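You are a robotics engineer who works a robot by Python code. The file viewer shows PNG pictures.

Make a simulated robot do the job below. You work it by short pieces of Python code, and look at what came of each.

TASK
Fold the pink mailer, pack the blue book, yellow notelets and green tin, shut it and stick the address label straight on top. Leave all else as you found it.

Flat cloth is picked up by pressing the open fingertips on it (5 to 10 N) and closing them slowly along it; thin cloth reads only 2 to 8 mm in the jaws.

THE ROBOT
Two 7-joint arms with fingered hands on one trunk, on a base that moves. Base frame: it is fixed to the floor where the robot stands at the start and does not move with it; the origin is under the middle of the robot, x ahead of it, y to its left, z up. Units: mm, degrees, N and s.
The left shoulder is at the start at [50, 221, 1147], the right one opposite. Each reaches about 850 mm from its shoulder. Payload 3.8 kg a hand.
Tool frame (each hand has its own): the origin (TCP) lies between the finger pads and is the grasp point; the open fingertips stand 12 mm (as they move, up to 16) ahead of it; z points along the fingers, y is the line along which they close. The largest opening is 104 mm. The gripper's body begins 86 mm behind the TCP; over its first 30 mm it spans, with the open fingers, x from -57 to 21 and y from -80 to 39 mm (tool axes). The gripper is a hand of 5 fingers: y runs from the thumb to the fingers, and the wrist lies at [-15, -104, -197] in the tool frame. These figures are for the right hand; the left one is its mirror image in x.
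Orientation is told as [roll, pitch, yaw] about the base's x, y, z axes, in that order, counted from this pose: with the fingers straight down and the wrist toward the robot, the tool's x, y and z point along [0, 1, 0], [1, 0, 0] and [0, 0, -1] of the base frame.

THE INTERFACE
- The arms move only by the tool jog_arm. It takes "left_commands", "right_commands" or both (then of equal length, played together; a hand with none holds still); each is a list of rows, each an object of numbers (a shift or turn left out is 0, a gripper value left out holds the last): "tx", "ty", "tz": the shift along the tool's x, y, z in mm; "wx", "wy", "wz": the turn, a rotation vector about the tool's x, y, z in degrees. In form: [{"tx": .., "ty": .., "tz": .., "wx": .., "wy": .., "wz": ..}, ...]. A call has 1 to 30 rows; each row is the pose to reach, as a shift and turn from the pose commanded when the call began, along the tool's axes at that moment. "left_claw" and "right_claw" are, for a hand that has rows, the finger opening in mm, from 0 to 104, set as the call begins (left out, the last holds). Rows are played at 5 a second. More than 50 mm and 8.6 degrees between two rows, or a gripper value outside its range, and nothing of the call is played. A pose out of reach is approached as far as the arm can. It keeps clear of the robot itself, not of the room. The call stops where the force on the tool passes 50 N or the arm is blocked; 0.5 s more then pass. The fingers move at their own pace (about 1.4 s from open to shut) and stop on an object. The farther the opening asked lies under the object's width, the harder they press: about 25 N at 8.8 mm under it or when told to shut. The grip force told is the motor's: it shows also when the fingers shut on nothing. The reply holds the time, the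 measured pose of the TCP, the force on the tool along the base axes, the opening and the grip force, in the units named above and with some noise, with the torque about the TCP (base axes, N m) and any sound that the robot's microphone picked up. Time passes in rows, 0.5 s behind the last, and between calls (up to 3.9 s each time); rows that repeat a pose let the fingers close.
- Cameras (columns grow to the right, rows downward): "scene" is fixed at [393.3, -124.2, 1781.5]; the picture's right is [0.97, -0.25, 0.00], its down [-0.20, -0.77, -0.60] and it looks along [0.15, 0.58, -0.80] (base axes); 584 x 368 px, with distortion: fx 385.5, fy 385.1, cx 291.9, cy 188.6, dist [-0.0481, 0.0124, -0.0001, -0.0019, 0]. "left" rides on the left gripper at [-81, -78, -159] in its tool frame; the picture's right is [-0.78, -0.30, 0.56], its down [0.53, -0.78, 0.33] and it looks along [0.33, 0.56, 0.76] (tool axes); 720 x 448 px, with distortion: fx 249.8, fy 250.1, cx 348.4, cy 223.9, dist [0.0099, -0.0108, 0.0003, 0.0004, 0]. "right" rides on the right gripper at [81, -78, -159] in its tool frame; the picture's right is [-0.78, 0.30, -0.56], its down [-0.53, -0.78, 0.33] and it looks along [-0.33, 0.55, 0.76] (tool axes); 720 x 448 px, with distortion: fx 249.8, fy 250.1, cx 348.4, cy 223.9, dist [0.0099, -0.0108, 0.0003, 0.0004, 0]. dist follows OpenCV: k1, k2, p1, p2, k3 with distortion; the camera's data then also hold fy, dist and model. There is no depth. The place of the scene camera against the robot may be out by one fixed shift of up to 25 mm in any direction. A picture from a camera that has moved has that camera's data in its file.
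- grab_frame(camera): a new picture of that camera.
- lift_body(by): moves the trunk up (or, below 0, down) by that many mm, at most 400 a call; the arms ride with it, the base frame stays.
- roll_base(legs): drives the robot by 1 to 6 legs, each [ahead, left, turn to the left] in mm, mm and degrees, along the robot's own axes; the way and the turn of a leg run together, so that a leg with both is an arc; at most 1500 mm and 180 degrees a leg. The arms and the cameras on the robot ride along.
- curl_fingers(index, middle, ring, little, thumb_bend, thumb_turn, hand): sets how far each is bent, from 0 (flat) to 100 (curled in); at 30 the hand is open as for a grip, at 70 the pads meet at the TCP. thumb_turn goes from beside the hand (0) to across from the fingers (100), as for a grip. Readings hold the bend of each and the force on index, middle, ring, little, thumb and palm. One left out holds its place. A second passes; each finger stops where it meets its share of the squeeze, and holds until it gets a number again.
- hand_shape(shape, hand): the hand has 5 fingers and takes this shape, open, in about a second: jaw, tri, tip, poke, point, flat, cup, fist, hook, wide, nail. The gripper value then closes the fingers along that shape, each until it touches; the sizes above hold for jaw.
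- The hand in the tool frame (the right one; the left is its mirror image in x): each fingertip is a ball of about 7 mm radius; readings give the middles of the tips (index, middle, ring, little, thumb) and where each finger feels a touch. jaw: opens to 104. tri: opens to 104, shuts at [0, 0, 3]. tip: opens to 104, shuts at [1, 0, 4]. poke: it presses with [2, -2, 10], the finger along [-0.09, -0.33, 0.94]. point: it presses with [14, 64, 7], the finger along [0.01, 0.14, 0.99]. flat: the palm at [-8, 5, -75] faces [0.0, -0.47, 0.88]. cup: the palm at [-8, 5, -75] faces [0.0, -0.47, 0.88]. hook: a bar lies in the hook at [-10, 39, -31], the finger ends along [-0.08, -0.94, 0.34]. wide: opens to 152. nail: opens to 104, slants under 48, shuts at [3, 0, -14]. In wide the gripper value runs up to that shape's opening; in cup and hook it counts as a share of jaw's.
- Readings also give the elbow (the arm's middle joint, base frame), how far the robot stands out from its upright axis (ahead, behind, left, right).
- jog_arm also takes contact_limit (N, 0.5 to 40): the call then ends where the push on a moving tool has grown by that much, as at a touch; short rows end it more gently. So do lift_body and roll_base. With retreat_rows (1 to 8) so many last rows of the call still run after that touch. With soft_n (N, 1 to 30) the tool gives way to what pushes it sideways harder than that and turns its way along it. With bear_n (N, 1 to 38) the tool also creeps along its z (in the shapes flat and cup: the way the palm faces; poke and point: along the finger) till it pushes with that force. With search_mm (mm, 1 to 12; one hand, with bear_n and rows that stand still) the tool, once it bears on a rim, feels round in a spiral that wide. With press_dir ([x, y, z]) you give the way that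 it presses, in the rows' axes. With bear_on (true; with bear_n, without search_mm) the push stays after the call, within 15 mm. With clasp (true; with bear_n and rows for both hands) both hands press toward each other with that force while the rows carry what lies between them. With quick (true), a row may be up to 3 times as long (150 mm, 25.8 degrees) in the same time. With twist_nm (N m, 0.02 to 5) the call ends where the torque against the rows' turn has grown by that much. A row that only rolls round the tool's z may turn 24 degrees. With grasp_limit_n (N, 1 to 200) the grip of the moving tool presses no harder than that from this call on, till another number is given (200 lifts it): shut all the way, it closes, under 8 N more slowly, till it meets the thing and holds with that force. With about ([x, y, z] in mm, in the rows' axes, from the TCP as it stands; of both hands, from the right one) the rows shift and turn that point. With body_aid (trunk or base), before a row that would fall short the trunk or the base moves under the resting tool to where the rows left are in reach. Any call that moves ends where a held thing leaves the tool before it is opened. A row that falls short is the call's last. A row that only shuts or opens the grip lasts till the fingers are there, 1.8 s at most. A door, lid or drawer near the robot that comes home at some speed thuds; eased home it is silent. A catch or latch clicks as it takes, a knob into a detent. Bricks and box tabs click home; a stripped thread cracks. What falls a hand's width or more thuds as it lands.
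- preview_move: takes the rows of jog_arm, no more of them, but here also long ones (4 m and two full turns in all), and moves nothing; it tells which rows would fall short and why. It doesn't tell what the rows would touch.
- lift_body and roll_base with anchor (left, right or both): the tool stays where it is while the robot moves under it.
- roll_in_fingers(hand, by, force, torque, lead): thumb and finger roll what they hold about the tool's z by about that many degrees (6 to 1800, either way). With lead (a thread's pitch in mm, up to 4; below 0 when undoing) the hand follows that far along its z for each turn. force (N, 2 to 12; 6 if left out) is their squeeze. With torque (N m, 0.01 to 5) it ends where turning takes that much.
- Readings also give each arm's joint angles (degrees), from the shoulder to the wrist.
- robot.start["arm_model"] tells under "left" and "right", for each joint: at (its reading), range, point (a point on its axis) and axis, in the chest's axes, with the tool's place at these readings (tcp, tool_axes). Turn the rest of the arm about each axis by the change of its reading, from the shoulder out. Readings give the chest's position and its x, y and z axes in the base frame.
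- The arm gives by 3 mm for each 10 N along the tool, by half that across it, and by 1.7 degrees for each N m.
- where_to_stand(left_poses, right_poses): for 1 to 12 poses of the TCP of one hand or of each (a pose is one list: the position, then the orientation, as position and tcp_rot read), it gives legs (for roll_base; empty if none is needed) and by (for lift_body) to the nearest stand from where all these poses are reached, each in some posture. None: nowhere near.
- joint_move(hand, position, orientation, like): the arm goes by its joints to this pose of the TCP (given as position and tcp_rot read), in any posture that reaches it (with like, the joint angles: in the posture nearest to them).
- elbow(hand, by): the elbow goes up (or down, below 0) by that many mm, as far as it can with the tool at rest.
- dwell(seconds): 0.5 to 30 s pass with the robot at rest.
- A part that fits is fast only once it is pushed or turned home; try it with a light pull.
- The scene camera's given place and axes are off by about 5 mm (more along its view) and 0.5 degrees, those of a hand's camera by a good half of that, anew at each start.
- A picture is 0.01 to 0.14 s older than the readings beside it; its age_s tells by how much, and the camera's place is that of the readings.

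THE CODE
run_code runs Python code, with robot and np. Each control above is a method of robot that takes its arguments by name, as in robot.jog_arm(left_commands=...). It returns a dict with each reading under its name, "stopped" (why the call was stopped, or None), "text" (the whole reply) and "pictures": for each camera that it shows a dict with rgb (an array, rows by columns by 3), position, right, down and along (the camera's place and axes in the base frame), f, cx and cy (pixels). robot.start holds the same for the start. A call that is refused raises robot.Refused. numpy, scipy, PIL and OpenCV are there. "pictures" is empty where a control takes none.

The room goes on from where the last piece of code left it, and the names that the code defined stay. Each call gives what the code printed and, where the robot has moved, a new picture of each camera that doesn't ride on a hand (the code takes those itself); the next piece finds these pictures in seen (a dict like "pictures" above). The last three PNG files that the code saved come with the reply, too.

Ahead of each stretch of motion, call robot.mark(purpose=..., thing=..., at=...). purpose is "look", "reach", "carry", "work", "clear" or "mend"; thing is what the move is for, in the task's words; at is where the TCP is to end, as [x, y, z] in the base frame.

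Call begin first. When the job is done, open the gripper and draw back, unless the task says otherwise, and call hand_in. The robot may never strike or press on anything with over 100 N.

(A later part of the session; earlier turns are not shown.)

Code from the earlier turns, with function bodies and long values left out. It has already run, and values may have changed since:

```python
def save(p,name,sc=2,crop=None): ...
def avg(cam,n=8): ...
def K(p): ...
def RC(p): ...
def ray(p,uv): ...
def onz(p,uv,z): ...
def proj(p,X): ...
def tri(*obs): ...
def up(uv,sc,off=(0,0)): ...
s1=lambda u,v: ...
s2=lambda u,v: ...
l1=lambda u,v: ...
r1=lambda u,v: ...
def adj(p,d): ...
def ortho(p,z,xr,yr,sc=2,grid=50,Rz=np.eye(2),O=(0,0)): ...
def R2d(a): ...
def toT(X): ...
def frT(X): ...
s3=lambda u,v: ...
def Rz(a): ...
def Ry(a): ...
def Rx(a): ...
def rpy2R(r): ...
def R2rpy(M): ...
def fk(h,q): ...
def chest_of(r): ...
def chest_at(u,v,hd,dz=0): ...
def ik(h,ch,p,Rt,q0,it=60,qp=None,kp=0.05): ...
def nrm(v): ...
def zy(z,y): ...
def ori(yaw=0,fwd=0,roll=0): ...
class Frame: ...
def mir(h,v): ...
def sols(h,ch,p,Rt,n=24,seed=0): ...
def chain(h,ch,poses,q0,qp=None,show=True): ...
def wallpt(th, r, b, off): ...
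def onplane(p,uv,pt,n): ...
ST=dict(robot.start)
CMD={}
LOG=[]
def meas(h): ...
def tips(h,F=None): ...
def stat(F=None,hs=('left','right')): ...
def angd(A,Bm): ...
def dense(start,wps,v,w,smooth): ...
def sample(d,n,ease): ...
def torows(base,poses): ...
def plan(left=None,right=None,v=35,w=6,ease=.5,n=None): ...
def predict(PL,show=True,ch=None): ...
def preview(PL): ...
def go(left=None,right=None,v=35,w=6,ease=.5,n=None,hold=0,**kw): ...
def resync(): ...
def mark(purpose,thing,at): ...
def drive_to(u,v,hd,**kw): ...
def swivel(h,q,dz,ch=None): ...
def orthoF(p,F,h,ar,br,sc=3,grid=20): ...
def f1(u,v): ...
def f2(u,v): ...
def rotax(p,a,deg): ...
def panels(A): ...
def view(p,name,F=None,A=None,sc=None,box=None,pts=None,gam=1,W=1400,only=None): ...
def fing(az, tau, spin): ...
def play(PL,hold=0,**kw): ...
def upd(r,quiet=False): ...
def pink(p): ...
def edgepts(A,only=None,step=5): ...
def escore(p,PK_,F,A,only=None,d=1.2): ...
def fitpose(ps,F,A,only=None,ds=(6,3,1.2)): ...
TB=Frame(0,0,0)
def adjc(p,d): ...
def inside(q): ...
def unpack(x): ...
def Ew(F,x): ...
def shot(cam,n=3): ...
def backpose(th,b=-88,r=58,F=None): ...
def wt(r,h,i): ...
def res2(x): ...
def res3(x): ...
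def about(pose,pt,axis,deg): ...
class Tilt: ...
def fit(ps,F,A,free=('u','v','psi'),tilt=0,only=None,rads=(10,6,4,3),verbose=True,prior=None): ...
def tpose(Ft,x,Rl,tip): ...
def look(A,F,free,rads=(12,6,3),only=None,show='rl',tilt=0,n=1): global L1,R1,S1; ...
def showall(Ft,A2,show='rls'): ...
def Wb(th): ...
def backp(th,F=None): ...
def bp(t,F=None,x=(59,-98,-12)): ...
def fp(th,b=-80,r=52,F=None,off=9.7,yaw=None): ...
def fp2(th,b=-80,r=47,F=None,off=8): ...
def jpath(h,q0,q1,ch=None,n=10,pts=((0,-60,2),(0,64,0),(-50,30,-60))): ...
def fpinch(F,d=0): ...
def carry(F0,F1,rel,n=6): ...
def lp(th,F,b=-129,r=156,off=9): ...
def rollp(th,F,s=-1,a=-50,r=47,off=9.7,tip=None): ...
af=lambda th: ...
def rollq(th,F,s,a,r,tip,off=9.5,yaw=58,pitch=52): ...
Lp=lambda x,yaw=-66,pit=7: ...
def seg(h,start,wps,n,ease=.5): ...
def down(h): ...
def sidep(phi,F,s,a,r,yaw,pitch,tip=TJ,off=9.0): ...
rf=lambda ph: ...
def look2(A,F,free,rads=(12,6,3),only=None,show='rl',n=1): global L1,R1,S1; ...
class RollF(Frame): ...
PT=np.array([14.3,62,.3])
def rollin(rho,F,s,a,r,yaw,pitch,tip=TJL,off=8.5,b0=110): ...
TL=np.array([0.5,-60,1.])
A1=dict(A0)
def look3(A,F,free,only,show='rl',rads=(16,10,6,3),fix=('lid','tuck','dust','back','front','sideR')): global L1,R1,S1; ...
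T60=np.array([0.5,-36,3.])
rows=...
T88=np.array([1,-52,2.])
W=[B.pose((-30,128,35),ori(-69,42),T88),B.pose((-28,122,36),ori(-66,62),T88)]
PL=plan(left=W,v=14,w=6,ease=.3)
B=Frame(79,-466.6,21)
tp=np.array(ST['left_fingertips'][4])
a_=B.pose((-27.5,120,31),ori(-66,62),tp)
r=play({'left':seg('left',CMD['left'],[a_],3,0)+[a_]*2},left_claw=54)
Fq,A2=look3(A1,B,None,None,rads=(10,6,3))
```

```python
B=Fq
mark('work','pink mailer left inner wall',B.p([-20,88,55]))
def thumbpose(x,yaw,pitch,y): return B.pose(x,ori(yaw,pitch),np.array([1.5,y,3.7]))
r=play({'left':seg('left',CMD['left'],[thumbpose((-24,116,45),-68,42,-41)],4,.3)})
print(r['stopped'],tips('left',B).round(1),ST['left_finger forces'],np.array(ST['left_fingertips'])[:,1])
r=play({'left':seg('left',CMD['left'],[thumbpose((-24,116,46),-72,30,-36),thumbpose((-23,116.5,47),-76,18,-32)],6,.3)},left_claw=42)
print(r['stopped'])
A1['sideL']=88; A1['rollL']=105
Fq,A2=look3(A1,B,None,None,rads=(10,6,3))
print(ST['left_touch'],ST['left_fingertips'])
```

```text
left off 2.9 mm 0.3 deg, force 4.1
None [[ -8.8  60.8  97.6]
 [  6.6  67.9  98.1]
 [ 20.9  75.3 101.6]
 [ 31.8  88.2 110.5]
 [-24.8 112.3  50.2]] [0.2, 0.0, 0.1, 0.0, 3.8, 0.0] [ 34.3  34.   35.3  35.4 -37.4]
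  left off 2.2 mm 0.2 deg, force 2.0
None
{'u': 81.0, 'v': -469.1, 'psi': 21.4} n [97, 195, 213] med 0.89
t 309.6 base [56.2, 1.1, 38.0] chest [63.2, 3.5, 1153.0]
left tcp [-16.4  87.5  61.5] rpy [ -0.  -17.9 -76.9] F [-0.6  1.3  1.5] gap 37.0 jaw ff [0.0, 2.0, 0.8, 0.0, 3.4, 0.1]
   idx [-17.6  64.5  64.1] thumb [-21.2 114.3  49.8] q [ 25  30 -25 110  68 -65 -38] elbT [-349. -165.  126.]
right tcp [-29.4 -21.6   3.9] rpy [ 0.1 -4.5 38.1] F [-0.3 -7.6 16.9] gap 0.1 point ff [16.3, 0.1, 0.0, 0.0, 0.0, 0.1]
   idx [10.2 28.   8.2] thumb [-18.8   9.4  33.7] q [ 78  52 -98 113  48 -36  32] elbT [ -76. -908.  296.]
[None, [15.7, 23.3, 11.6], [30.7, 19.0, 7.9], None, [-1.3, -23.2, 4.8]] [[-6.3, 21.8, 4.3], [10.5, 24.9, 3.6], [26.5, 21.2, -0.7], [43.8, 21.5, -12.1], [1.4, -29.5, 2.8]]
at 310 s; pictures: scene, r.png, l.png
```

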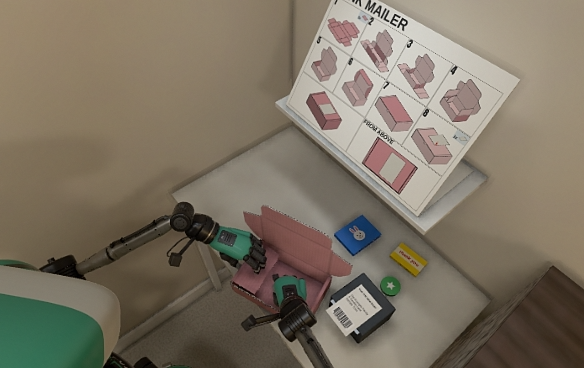

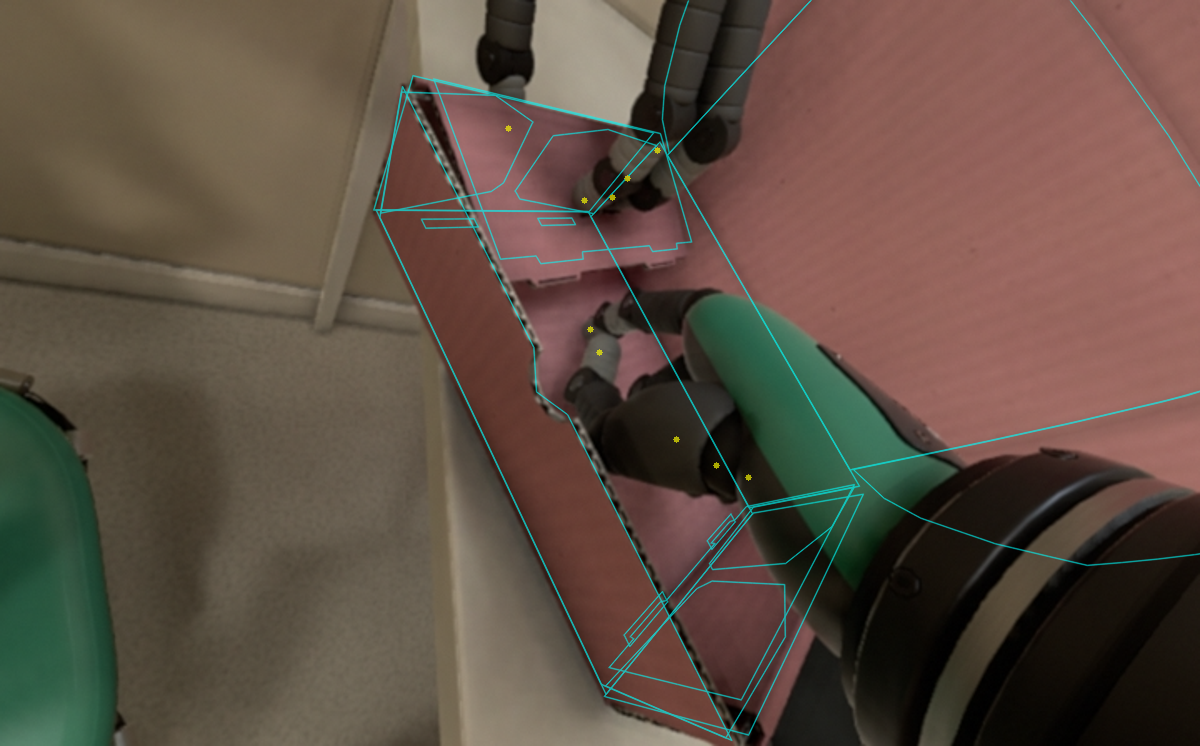

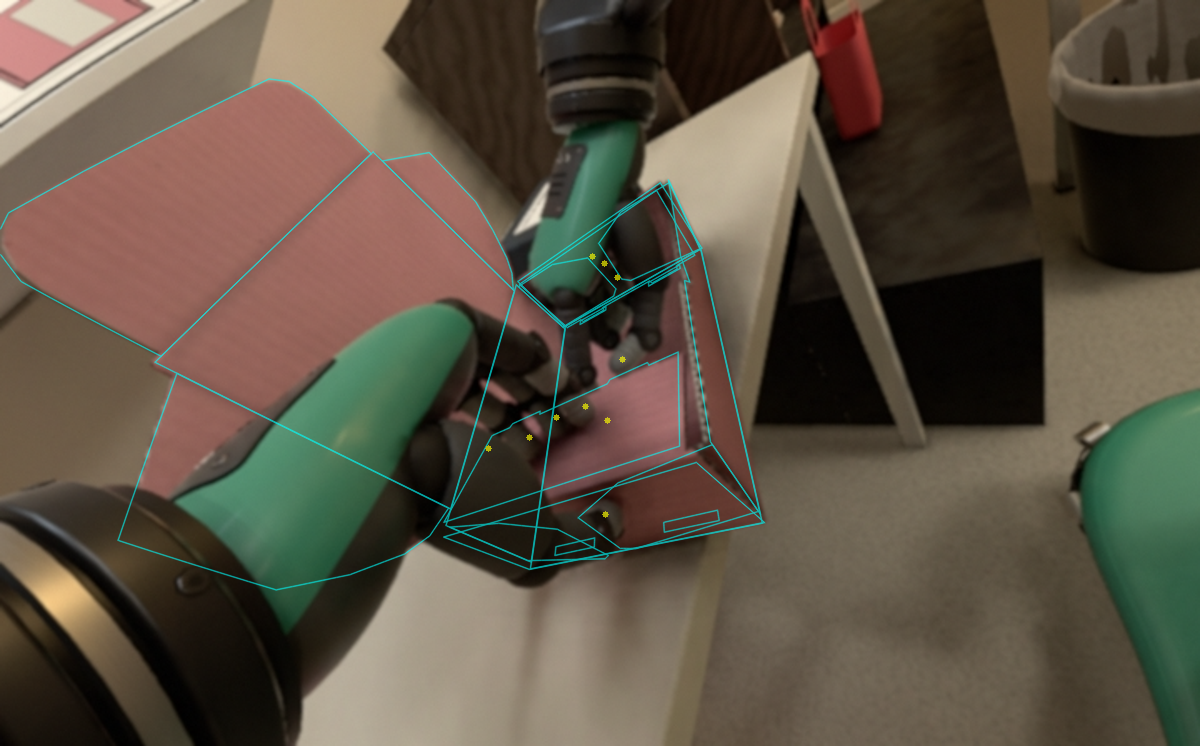

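```python
B=Fq
a1=thumbpose((-21,117,46),-81,4,-29)
a2=thumbpose((-19,117.5,42),-84,-4,-29)
fin=B.pose((-14,106,32),ori(-89,-3),np.zeros(3))
PL=plan(left=[a1,a2,fin],v=8,w=5,ease=.3); predict(PL)
mark('work','pink mailer left inner wall',fin[0])
r=play({'left':seg('left',CMD['left'],[a1,a2],6,.3)})
print(r['stopped'],tips('left',B).round(1),ST['left_finger forces'],np.array(ST['left_fingertips'])[:,1])
A1['sideL']=88; A1['rollL']=140
Fq,A2=look3(A1,B,None,None,rads=(10,6,3))
print(ST['left_touch'],ST['left_fingertips'])
```

```text
pred left 8 rows; err 0.0 q [ 40  28 -37 100  64 -82 -40] elb [-289. -164.  154.] elb v -173.0 -164.0 wr v max -259.0 wr [   7. -283.  234.]
  left off 3.3 mm 0.2 deg, force 2.7
None [[-22.   62.4  40.6]
 [ -5.8  62.8  40.5]
 [ 10.5  67.1  43.8]
 [ 26.3  68.7  56.5]
 [-22.2 117.4  44.9]] [0.0, 2.3, 0.1, 0.1, 1.4, 0.1] [ 23.7  24.9  22.1  21.2 -31.3]
{'u': 80.8, 'v': -467.2, 'psi': 21.9} n [103, 107, 200] med 1.03
t 311.4 base [56.1, 1.2, 38.1] chest [62.8, 3.8, 1153.0]
left tcp [-18.5  84.6  45.8] rpy [ -0.1   4.  -84.6] F [-0.8  0.8  2.5] gap 39.0 jaw ff [0.0, 2.3, 0.1, 0.1, 1.4, 0.1]
   idx [-22.   60.8  40.6] thumb [-21.8 115.9  44.9] q [ 41  26 -38 102  60 -83 -32] elbT [-281. -175.  153.]
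right tcp [-31.5 -23.5   3.5] rpy [ 0.1 -4.3 38. ] F [ 0.4 -4.3 15.5] gap 0.1 point ff [14.5, 0.0, 0.0, 0.0, 0.0, 0.0]
   idx [ 9.7 27.3  8.6] thumb [-20.8   7.5  33.2] q [ 78  52 -98 113  48 -36  32] elbT [ -72. -907.  297.]
[None, [15.3, 22.8, 11.5], None, None, [-0.6, -23.5, 2.3]] [[-5.7, 23.7, 3.6], [10.5, 24.9, 3.6], [27.1, 22.1, 0.4], [43.0, 21.2, -12.3], [-0.3, -31.3, 3.1]]
at 311 s; pictures: scene, r.png, l.png
```

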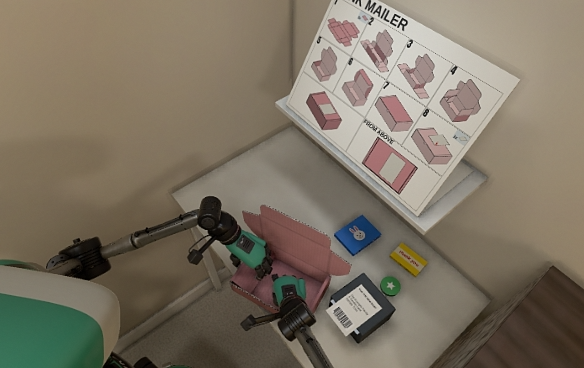

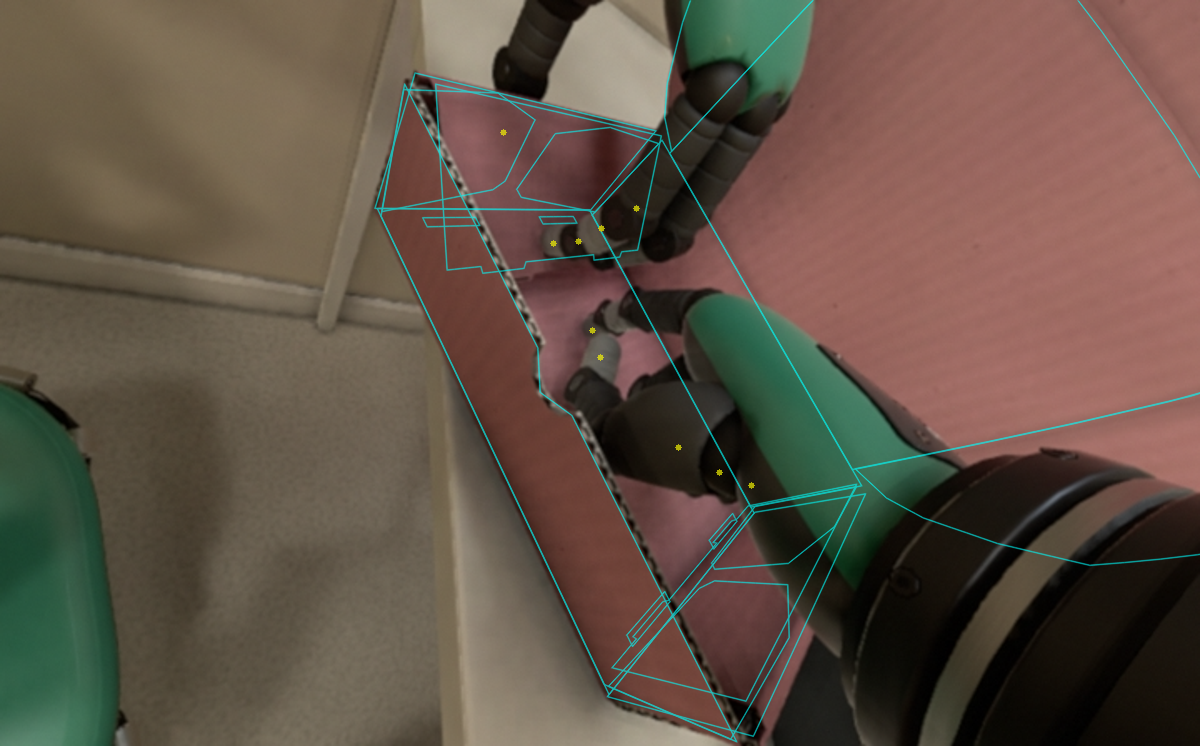

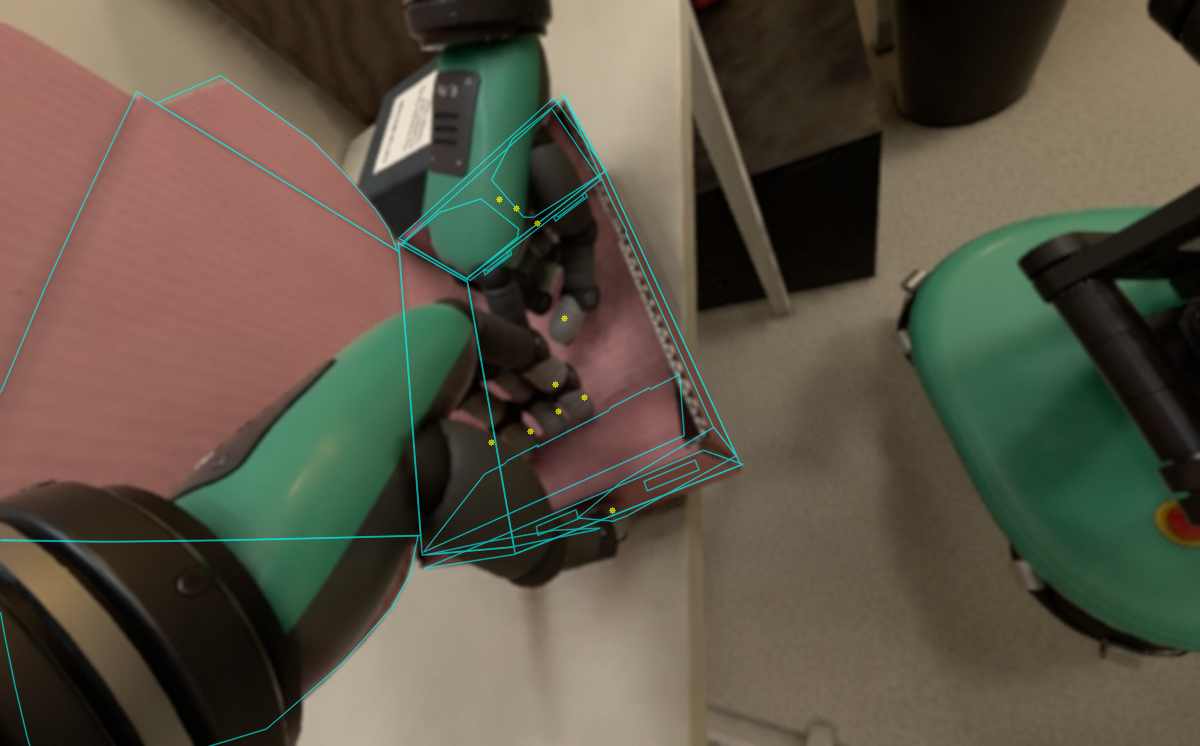

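```python
B=Frame(81,-468,21.6)
fin=B.pose((-14,105.5,32),ori(-89,-3),np.zeros(3))
mark('work','pink mailer left inner wall',fin[0])
rows=seg('left',CMD['left'],[fin],7,.2)
r=play({'left':rows},hold=2,left_claw=0,grasp_limit_n=7)
print(r['stopped'],tips('left',B).round(1),ST['left_finger forces'],ST['left_finger_gap'])
A1['sideL']=90; A1['rollL']=172
Fq,A2=look3(A1,B,None,None,rads=(10,6,3))
print(ST['left_touch'],ST['left_fingertips'])
```

```text
left off 4.7 mm 0.6 deg, force 6.9
None [[-21.3  85.   29. ]
 [ -4.2  85.5  30.4]
 [ 11.4  80.8  33.1]
 [ 27.7  86.8  46. ]
 [-16.1 118.4  33. ]] [4.7, 2.8, 0.0, 0.1, 2.0, 0.1] 22.3
{'u': 79.6, 'v': -465.2, 'psi': 21.2} n [99, 73, 197] med 0.97
t 313.7 base [56.2, 1.1, 38.0] chest [63.1, 3.6, 1153.0]
left tcp [-15.8  98.3  34.2] rpy [ -0.1   2.4 -88.8] F [-1.1 -4.4  5.2] gap 22.3 jaw ff [4.7, 2.8, 0.0, 0.1, 2.0, 0.1]
   idx [-21.6  81.7  29. ] thumb [-16.6 115.1  33. ] q [ 40  28 -36 100  64 -82 -40] elbT [-288. -165.  152.]
right tcp [-30.3 -23.4   3. ] rpy [ 0.2 -4.2 39. ] F [ 0.7  1.6 12.7] gap 0.1 point ff [13.3, 0.1, 0.0, 0.0, 0.1, 0.1]
   idx [10.8 28.1  9. ] thumb [-20.    7.8  32.7] q [ 78  52 -98 113  48 -36  31] elbT [ -71. -910.  296.]
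[[-5.4, 11.0, 5.1], [10.9, 11.9, 5.6], None, None, [0.8, -11.5, 1.7]] [[-6.2, 16.6, 4.5], [10.9, 16.3, 3.1], [26.4, 21.1, 0.2], [42.8, 14.8, -12.5], [-0.5, -16.8, 1.9]]
at 314 s; pictures: scene, r.png, l.png
```

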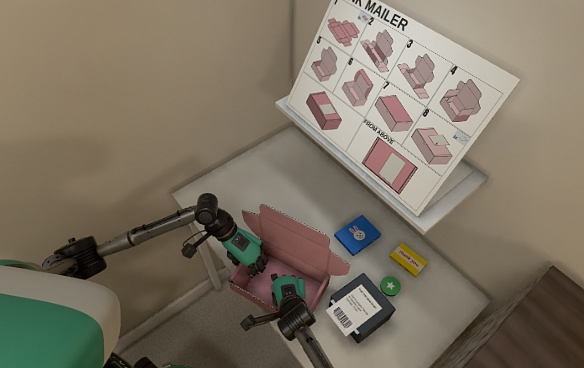

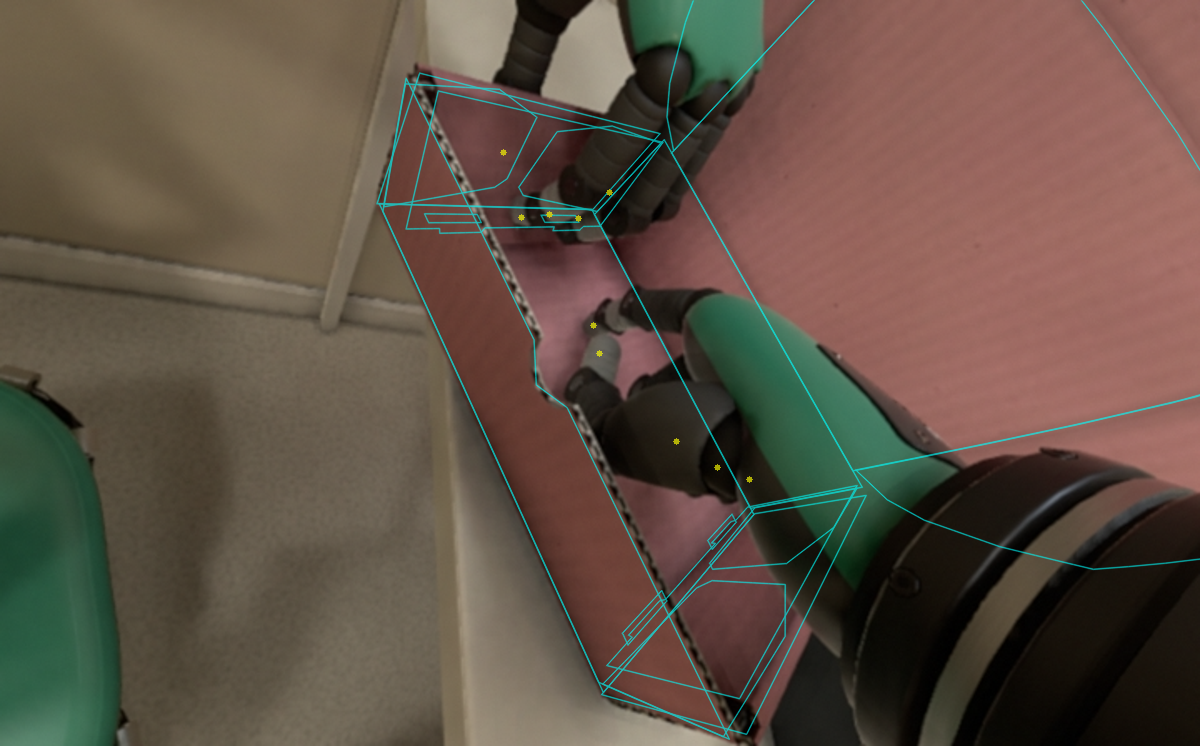

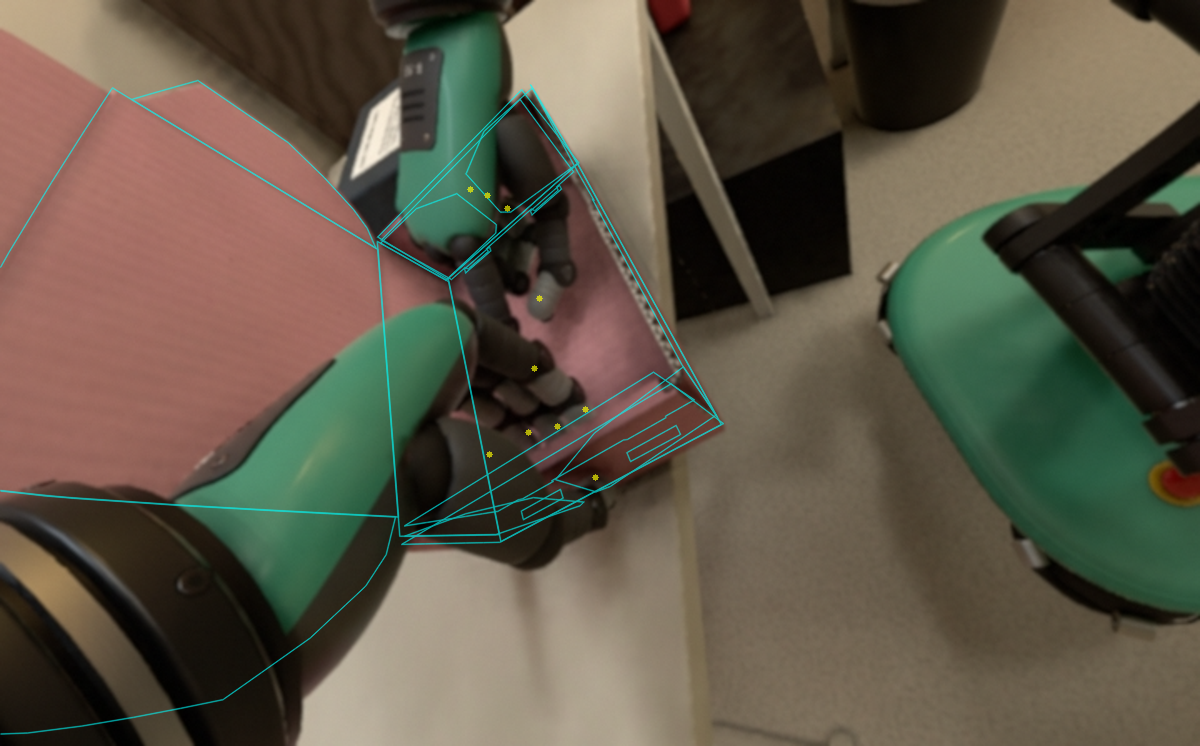

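```python
fin=B.pose((-14,105.5,35),ori(-89,-3),np.zeros(3))
rows=seg('left',CMD['left'],[fin],2,0)
r=play({'left':rows},hold=5,left_claw=0,grasp_limit_n=200)
print(r['stopped'],tips('left',B).round(1),ST['left_finger forces'],ST['left_finger_gap'])
A1['sideL']=90; A1['rollL']=178
Fq,A2=look3(A1,B,None,None,rads=(10,6,3))
print(ST['left_touch'],ST['left_fingertips'])
```

```text
left off 1.6 mm 0.5 deg, force 4.0
None [[-21.2  98.1  30.8]
 [ -1.1  98.3  31.9]
 [ 15.2  95.2  34.3]
 [ 29.5  97.2  46.3]
 [-14.2 117.3  33.5]] [8.9, 4.3, 0.1, 1.6, 17.4, 0.1] 7.7
{'u': 79.3, 'v': -466.2, 'psi': 21.4} n [105, 64, 185] med 0.70
t 315.7 base [56.3, 1.1, 38.0] chest [64.9, 5.4, 1151.5]
left tcp [-11.8 103.2  34.8] rpy [ -0.2   2.6 -88.9] F [-2.6  2.4  2. ] gap 7.7 jaw ff [8.9, 4.3, 0.1, 1.6, 17.4, 0.1]
   idx [-20.6  95.8  30.8] thumb [-13.7 115.   33.5] q [ 40  28 -36 100  64 -82 -40] elbT [-286. -165.  156.]
right tcp [-29.1 -22.4   4. ] rpy [ 0.2 -4.3 38.7] F [ 2.9  1.6 13.8] gap 95.9 point ff [13.6, 0.1, 0.0, 0.1, 0.0, 0.0]
   idx [11.7 27.3  9.2] thumb [-18.7   8.7  33.7] q [ 78  52 -98 113  48 -36  32] elbT [ -71. -910.  296.]
[[-8.8, 2.5, 2.8], [11.0, 2.8, 2.8], None, [41.9, 3.0, -12.4], [-1.9, -6.5, 2.1]] [[-8.9, 7.4, 3.7], [11.2, 7.5, 2.5], [27.4, 10.7, -0.1], [41.7, 8.4, -12.0], [-1.6, -11.8, 1.8]]
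at 316 s; pictures: scene, r.png, l.png
```

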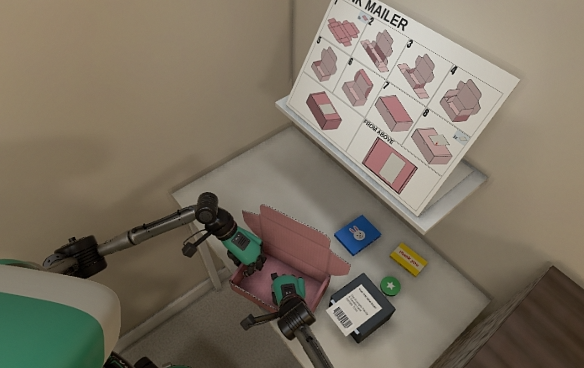

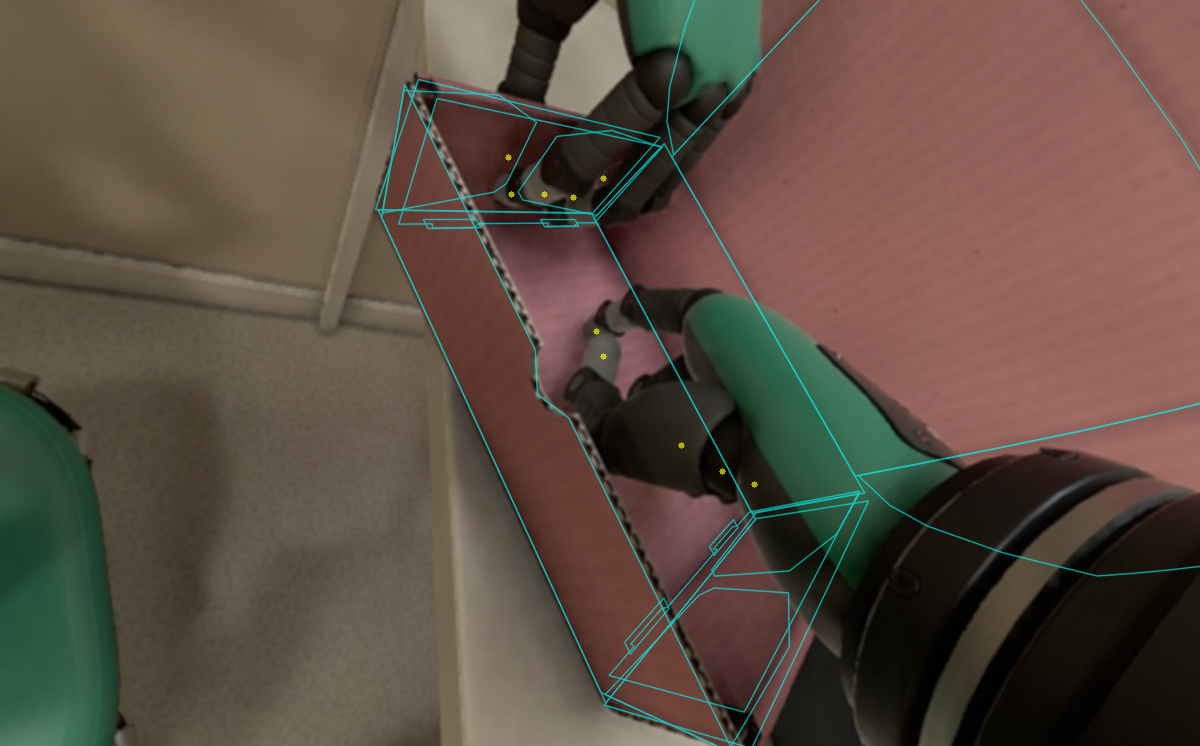

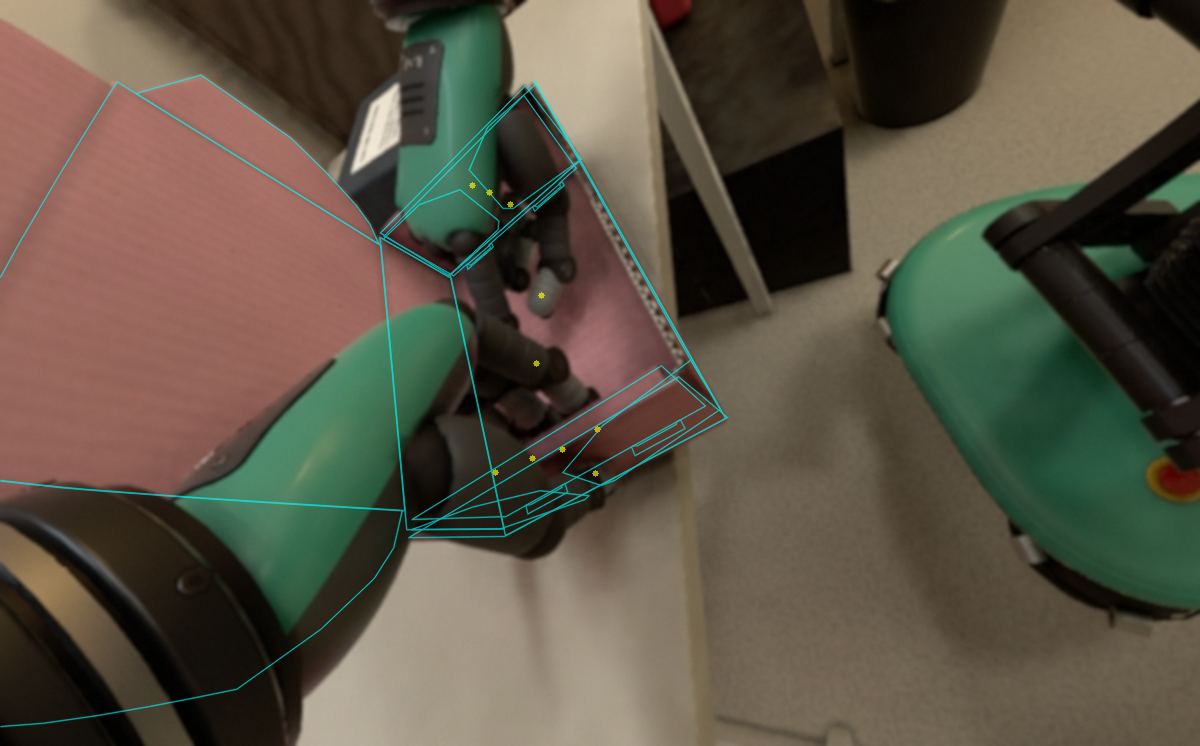

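```python
B=Fq
ch=chest_of(ST)
pl,Rl=CMD['left']; rel=(B.inv(pl),B.R.T@Rl)
print(rel[0])
for F1 in (Frame(100,-370,12),Frame(100,-390,12),Frame(100,-410,12),Frame(105,-390,18),Frame(95,-390,5)):
    print(F1.u,F1.v,F1.psi)
    predict({'left':carry(B,F1,rel,6)})
    for yaw,pitch,roll in ((60,10,0),(70,25,0),(50,30,0)):
        chain('right',ch,[('up',B.pose((5,25,100),ori(45,5),PT)),('press',F1.pose((-55,104.5,76),ori(yaw,pitch,roll),PT))],ST['right_joint angles'],show=True)
print(robot.start['arm_model']['left'].keys() if isinstance(robot.start['arm_model']['left'],dict) else '')
```

```text
[-13.46037674 103.16171045  35.        ]
100 -370 12
pred left 6 rows; err 0.0 q [ 48  30 -33  81  75 -89 -64] elb [-265. -144.  184.] elb v -158.0 -144.0 wr v max -177.0 wr [  59. -177.  237.]
up         [ 91  57 -97 118  70 -40  15] err 0/0 elb [ -77. -927.  340.] wr [  29. -621.  282.]
press      [ 84  30 -96 106  51 -39  33] err 0/0 elb [ -27. -801.  299.] wr [  -9. -477.  242.]
up         [ 91  57 -97 118  70 -40  15] err 0/0 elb [ -77. -927.  340.] wr [  29. -621.  282.]
press      [ 79  34 -99 101  61 -13  10] err 0/0 elb [ -38. -825.  281.] wr [  21. -515.  185.]
up         [ 91  57 -97 118  70 -40  15] err 0/0 elb [ -77. -927.  340.] wr [  29. -621.  282.]
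press      [ 58  34 -84 112   0 -34  60] err 0/0 elb [ -81. -834.  202.] wr [ -64. -507.  164.]
100 -390 12
pred left 6 rows; err 0.0 q [ 48  29 -34  83  74 -88 -62] elb [-262. -150.  181.] elb v -159.0 -150.0 wr v max -197.0 wr [  59. -197.  237.]
up         [ 91  57 -97 118  70 -40  15] err 0/0 elb [ -77. -927.  340.] wr [  29. -621.  282.]
press      [ 84  33 -96 109  51 -38  32] err 0/0 elb [ -31. -820.  301.] wr [  -9. -497.  242.]
up         [ 91  57 -97 118  70 -40  15] err 0/0 elb [ -77. -927.  340.] wr [  29. -621.  282.]
press      [  80   38 -100  103   64  -12    7] err 0/0 elb [ -42. -842.  286.] wr [  21. -535.  185.]
up         [ 91  57 -97 118  70 -40  15] err 0/0 elb [ -77. -927.  340.] wr [  29. -621.  282.]
press      [ 57  38 -84 114   0 -33  60] err 0/0 elb [ -87. -853.  206.] wr [ -64. -527.  164.]
100 -410 12
pred left 6 rows; err 0.0 q [ 48  28 -35  84  73 -87 -59] elb [-259. -156.  177.] elb v -160.0 -156.0 wr v max -217.0 wr [  59. -217.  237.]
up         [ 91  57 -97 118  70 -40  15] err 0/0 elb [ -77. -927.  340.] wr [  29. -621.  282.]
press      [ 84  37 -96 112  52 -37  31] err 0/0 elb [ -36. -839.  303.] wr [  -9. -517.  242.]
up         [ 91  57 -97 118  70 -40  15] err 0/0 elb [ -77. -927.  340.] wr [  29. -621.  282.]
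press      [  81   41 -101  106   68  -11    3] err 0/0 elb [ -47. -859.  292.] wr [  21. -555.  185.]
up         [ 91  57 -97 118  70 -40  15] err 0/0 elb [ -77. -927.  340.] wr [  29. -621.  282.]
press      [ 56  42 -83 117   0 -32  59] err 0/0 elb [ -93. -872.  210.] wr [ -64. -547.  164.]
105 -390 18
pred left 6 rows; err 0.0 q [ 45  30 -33  88  72 -85 -55] elb [-275. -147.  174.] elb v -159.0 -147.0 wr v max -202.0 wr [  44. -202.  237.]
up         [ 91  57 -97 118  70 -40  15] err 0/0 elb [ -77. -927.  340.] wr [  29. -621.  282.]
press      [ 85  35 -97 107  62 -34  18] err 0/0 elb [ -32. -828.  308.] wr [   8. -508.  242.]
up         [ 91  57 -97 118  70 -40  15] err 0/0 elb [ -77. -927.  340.] wr [  29. -621.  282.]
press      [ 78  38 -96 100 101 -16 -34] err 0/0 elb [ -46. -846.  278.] wr [  42. -543.  185.]
up         [ 91  57 -97 118  70 -40  15] err 0/0 elb [ -77. -927.  340.] wr [  29. -621.  282.]
press      [ 58  41 -84 113   9 -25  50] err 0/0 elb [ -86. -866.  216.] wr [ -43. -544.  164.]
95 -390 5
pred left 6 rows; err 0.0 q [ 51  27 -35  77  76 -91 -70] elb [-246. -156.  190.] elb v -159.0 -155.0 wr v max -193.0 wr [  77. -193.  237.]
up         [ 91  57 -97 118  70 -40  15] err 0/0 elb [ -77. -927.  340.] wr [  29. -621.  282.]
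press      [ 82  31 -95 110  42 -44  44] err 0/0 elb [ -31. -808.  292.] wr [ -26. -483.  242.]
up         [ 91  57 -97 118  70 -40  15] err 0/0 elb [ -77. -927.  340.] wr [  29. -621.  282.]
press      [ 72  37 -91 106  37 -20  31] err 0/0 elb [ -53. -842.  255.] wr [  -1. -525.  185.]
up         [ 91  57 -97 118  70 -40  15] err 0/0 elb [ -77. -927.  340.] wr [  29. -621.  282.]
press      [ 57  34 -85 114  -7 -43  68] err 0/0 elb [ -84. -834.  199.] wr [ -84. -507.  164.]
dict_keys(['at', 'range', 'point', 'axis', 'slides', 'tcp', 'tool_axes'])
at 316 s; pictures: none, as the robot has not moved
```

```python
print(robot.start['arm_model']['left']['range'])
print(list(LOG[-1].keys())[:50])
for i,e in enumerate(LOG):
    try:
        if e['t']>215 and e['t']<290:
            print(i,e['t'],'L',TB.inv(np.array(e['left_position'])).round(),np.round(e['left_tcp_rot']),e.get('left_shape'),np.round(e['left_force']),'R',TB.inv(np.array(e['right_position'])).round(),np.round(e['right_tcp_rot']),e.get('right_shape'),e['right_finger_gap'])
    except Exception as ex: print(i,ex)
```

```text
[[-66.0, 170.0], [-23.0, 147.0], [-147.0, 147.0], [2.0, 144.0], [-164.0, 164.0], [-115.0, 115.0], [-172.0, 172.0]]
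['stopped', 'text', 't', 'left_position', 'left_tcp_rot', 'left_force', 'left_mean force', 'left_wrist_torque', 'left_finger_gap', 'left_gripper_force', 'left_shape', 'left_bend', 'left_finger forces', 'left_fingertips', 'left_touch', 'left_joint angles', 'left_elbow', 'right_position', 'right_tcp_rot', 'right_force', 'right_mean force', 'right_wrist_torque', 'right_finger_gap', 'right_gripper_force', 'right_shape', 'right_bend', 'right_finger forces', 'right_fingertips', 'right_touch', 'right_joint angles', 'right_elbow', "left joints allow a turn about the tool's z of", 'trunk travel left (down, up)', 'robot x, y, heading', 'stands out', 'chest position', 'chest axes']
88 217.8 L [  33. -272.   -1.] [ -0.  -8. -35.] point [ 1. -1. 16.] R [   1. -437.   75.] [ -1. -31.  85.] jaw 74.6
89 219.8 L [  33. -272.   -1.] [ -0.  -9. -35.] point [ 1. -1. 17.] R [   0. -438.   74.] [ -1. -31.  85.] jaw 72.3
90 222.5 L [  13. -225.  111.] [  0. -10.  32.] point [-0.  0.  0.] R [   4. -437.   75.] [ -0. -30.  84.] jaw 72.4
91 223.8 L [  14. -225.  109.] [  0. -10.  32.] fingers [-0.  0.  0.] R [   4. -439.   74.] [ -1. -30.  84.] jaw 72.3
92 225.4 L [  17. -210.   56.] [ -0. -10.  25.] fingers [-1. -1.  0.] R [   4. -439.   73.] [ -0. -30.  84.] jaw 72.0
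93 226.9 L [  18. -210.   56.] [ -0. -10.  25.] fingers [ 0. -0. -0.] R [   5. -438.   73.] [ -0. -30.  84.] jaw 70.6
94 227.4 L [  18. -210.   56.] [ -0. -10.  25.] fingers [-0. -0. -1.] R [   5. -438.   73.] [ -0. -30.  84.] jaw 70.5
95 228.7 L [  18. -210.   56.] [ -0. -10.  25.] fingers [-0.  0. -0.] R [   5. -438.   73.] [ -0. -30.  84.] jaw 70.1
96 230.4 L [  18. -210.   56.] [ -0. -10.  25.] fingers [-1.  0.  0.] R [   5. -438.   73.] [ -0. -30.  84.] jaw 69.3
97 232.7 L [  47. -202.   47.] [ 0.  7. 20.] fingers [-1. -1.  2.] R [   6. -437.   74.] [ -0. -30.  84.] jaw 68.5
98 234.5 L [  56. -193.   42.] [ 0.  6. 13.] fingers [-1.  0.  1.] R [   6. -437.   74.] [ -0. -31.  84.] jaw 64.8
99 236.0 L [  55. -193.   40.] [-0.  6. 12.] fingers [-1.  2.  2.] R [   1. -444.   76.] [  0. -40.  83.] jaw 63.0
100 237.7 L [  56. -193.   42.] [ 0.  6. 13.] fingers [0. 1. 5.] R [   0. -444.   76.] [  0. -41.  84.] jaw 62.9
101 239.9 L [  56. -194.   47.] [-0.  2. 13.] fingers [-0.  1.  1.] R [   1. -443.   76.] [  0. -40.  83.] jaw 44.6
102 242.4 L [  51. -222.   52.] [ 0.  4. 28.] fingers [-1.  2.  2.] R [   1. -444.   76.] [  0. -40.  83.] jaw 46.8
103 245.4 L [  51. -222.   52.] [ 0.  4. 28.] fingers [0. 2. 2.] R [  12. -426.   46.] [-0.  4. 98.] jaw 46.3
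104 247.9 L [  50. -223.   51.] [ 0.  4. 28.] fingers [ 1. -0.  0.] R [  12. -446.   31.] [  0.   3. 105.] jaw 25.5
105 249.4 L [  50. -222.   51.] [ 0.  4. 28.] fingers [-1.  0.  1.] R [  12. -452.   33.] [ -0.   3. 106.] jaw 19.1
106 251.0 L [  50. -222.   51.] [ 0.  4. 28.] fingers [-1.  0.  1.] R [  13. -450.   31.] [  0.   3. 106.] jaw 8.5
107 252.0 L [  53. -219.   64.] [ 0.  4. 27.] fingers [ 1.  0. -1.] R [  13. -450.   31.] [ -0.   3. 106.] jaw 8.2
108 253.7 L [   1. -233.  126.] [ 0. -0. 17.] fingers [ 1. -0. -1.] R [  13. -450.   31.] [ -0.   3. 106.] jaw 7.6
109 256.5 L [ -85. -480.  125.] [ 0. -0.  4.] fingers [ 0. -1.  0.] R [  51. -558.   31.] [  0.   3. 125.] jaw 7.8
110 257.4 L [ -85. -479.  125.] [ 0. -0.  4.] point [1. 0. 0.] R [  51. -558.   31.] [  0.   3. 125.] jaw 6.9
111 259.1 L [ -39. -525.   74.] [-0. -4.  2.] point [1. 0. 0.] R [  51. -558.   32.] [  0.   3. 125.] jaw 6.8
112 261.0 L [ -37. -529.   63.] [-0. -7.  2.] point [-4. -1. 19.] R [  50. -557.   31.] [ -0.   3. 125.] jaw 6.7
113 265.0 L [  64. -251.   44.] [0. 5. 3.] point [-0.  0.  0.] R [  46. -506.  105.] [ 0. -0. 82.] jaw 38.9
114 266.6 L [  64. -250.   43.] [0. 5. 3.] point [-1. -0.  1.] R [  46. -506.  105.] [ 0. -0. 82.] point 0.1
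115 268.1 L [  64. -250.   43.] [0. 5. 3.] point [0. 0. 1.] R [  59. -500.   10.] [ 0. -2. 84.] point 0.1
116 269.4 L [  63. -251.   44.] [0. 5. 3.] point [ 1.  0. -1.] R [  59. -500.    1.] [ 0. -4. 84.] point 0.1
117 274.7 L [  34. -342.   48.] [-0.  5.  7.] point [-2. -1. -1.] R [  60. -497.    3.] [ 0. -4. 84.] point 0.1
118 277.1 L [-114. -290.   58.] [-0. 15.  2.] point [ 0. -0.  1.] R [  60. -497.    4.] [ 0. -4. 84.] point 0.1
119 281.6 L [ -52. -359.   64.] [ 0. 15.  2.] point [0. 1. 0.] R [  60. -497.    4.] [ 0. -4. 84.] point 0.1
120 283.7 L [  -7. -274.   98.] [  0. -25. -10.] point [ 0.  0. -0.] R [  60. -497.    4.] [ 0. -4. 84.] point 96.2
121 284.6 L [  -6. -274.   99.] [  0. -25. -10.] jaw [ 0.  0. -0.] R [  59. -497.    4.] [ 0. -4. 84.] point 96.2
122 286.5 L [   5. -255.   33.] [ -0. -57. -10.] jaw [-4.  2. -0.] R [  61. -496.    5.] [ 0. -4. 84.] point 96.2
123 289.8 L [  29. -346.  163.] [  0. -55. -13.] jaw [-0.  1. -1.] R [  61. -498.    5.] [ 0. -4. 84.] point 0.0
at 316 s; pictures: none, as the robot has not moved
```

```python
F1=Frame(108,-385,15)
resync(); pl,Rl=meas('left'); rel=(B.inv(pl)+[0,0,-0.5],B.R.T@Rl)
pr,Rr=meas('right')
upR=(pr+np.array([0,0,78.]),Rr)
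ab=F1.pose((-62,98,100),ori(34,5),PT)
Rrows=seg('right',CMD['right'],[upR],4,.3)+seg('right',upR,[B.pose((-40,50,110),ori(36,5),PT),ab],9,.4)
Lrows=[CMD['left']]*4+seg('left',CMD['left'],carry(B,F1,rel,4),9,.5)
PL={'left':Lrows,'right':Rrows}; predict(PL)
mark('carry','pink mailer',Lrows[-1][0])
r=play(PL); print(r['stopped'])
A1.update(sideL=90,rollL=180,ebL=90,efL=90)
Fq,A2=look3(A1,F1,None,None,rads=(12,6,3),show='rls')
```

```text
pred left 13 rows; err 0.0 q [ 47  29 -33  82  73 -87 -60] elb [-263. -150.  180.] elb v -162.0 -150.0 wr v max -192.0 wr [  59. -192.  236.]
pred right 13 rows; err 0.0 q [ 84  27 -92 117  38 -66  63] elb [ -25. -789.  300.] elb v -930.0 -789.0 wr v max -464.0 wr [ -75. -464.  282.]
  left off 3.4 mm 0.0 deg, force 0.8
  right off 14.8 mm 2.4 deg, force 0.2
None
{'u': 113.5, 'v': -384.7, 'psi': 17.8} n [145, 74, 194] med 0.71
t 319.5 base [56.2, 1.1, 38.0] chest [64.7, 5.0, 1150.8]
left tcp [-15.1 103.5  35.3] rpy [ -0.2   2.6 -91.7] F [ 0.6 -0.3  0.5] gap 6.6 jaw ff [9.2, 3.5, 0.9, 0.0, 13.4, 0.1]
   idx [-21.6  95.1  31.9] thumb [-14.6 114.7  34.2] q [ 47  29 -33  83  73 -87 -59] elbT [-264. -151.  179.]
right tcp [-107.2   59.    80.2] rpy [-0.4 -2.6 31.1] F [-0.2 -0.1 -0.1] gap 0.0 point ff [0.0, 0.0, 0.1, 0.1, 0.1, 0.1]
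   idx [-61.3 102.7  82.5] thumb [-92.2  89.2 108.9] q [ 83  25 -92 114  40 -66  62] elbT [ -23. -783.  294.]
at 319 s; pictures: scene, r.png, l.png, s.png
```

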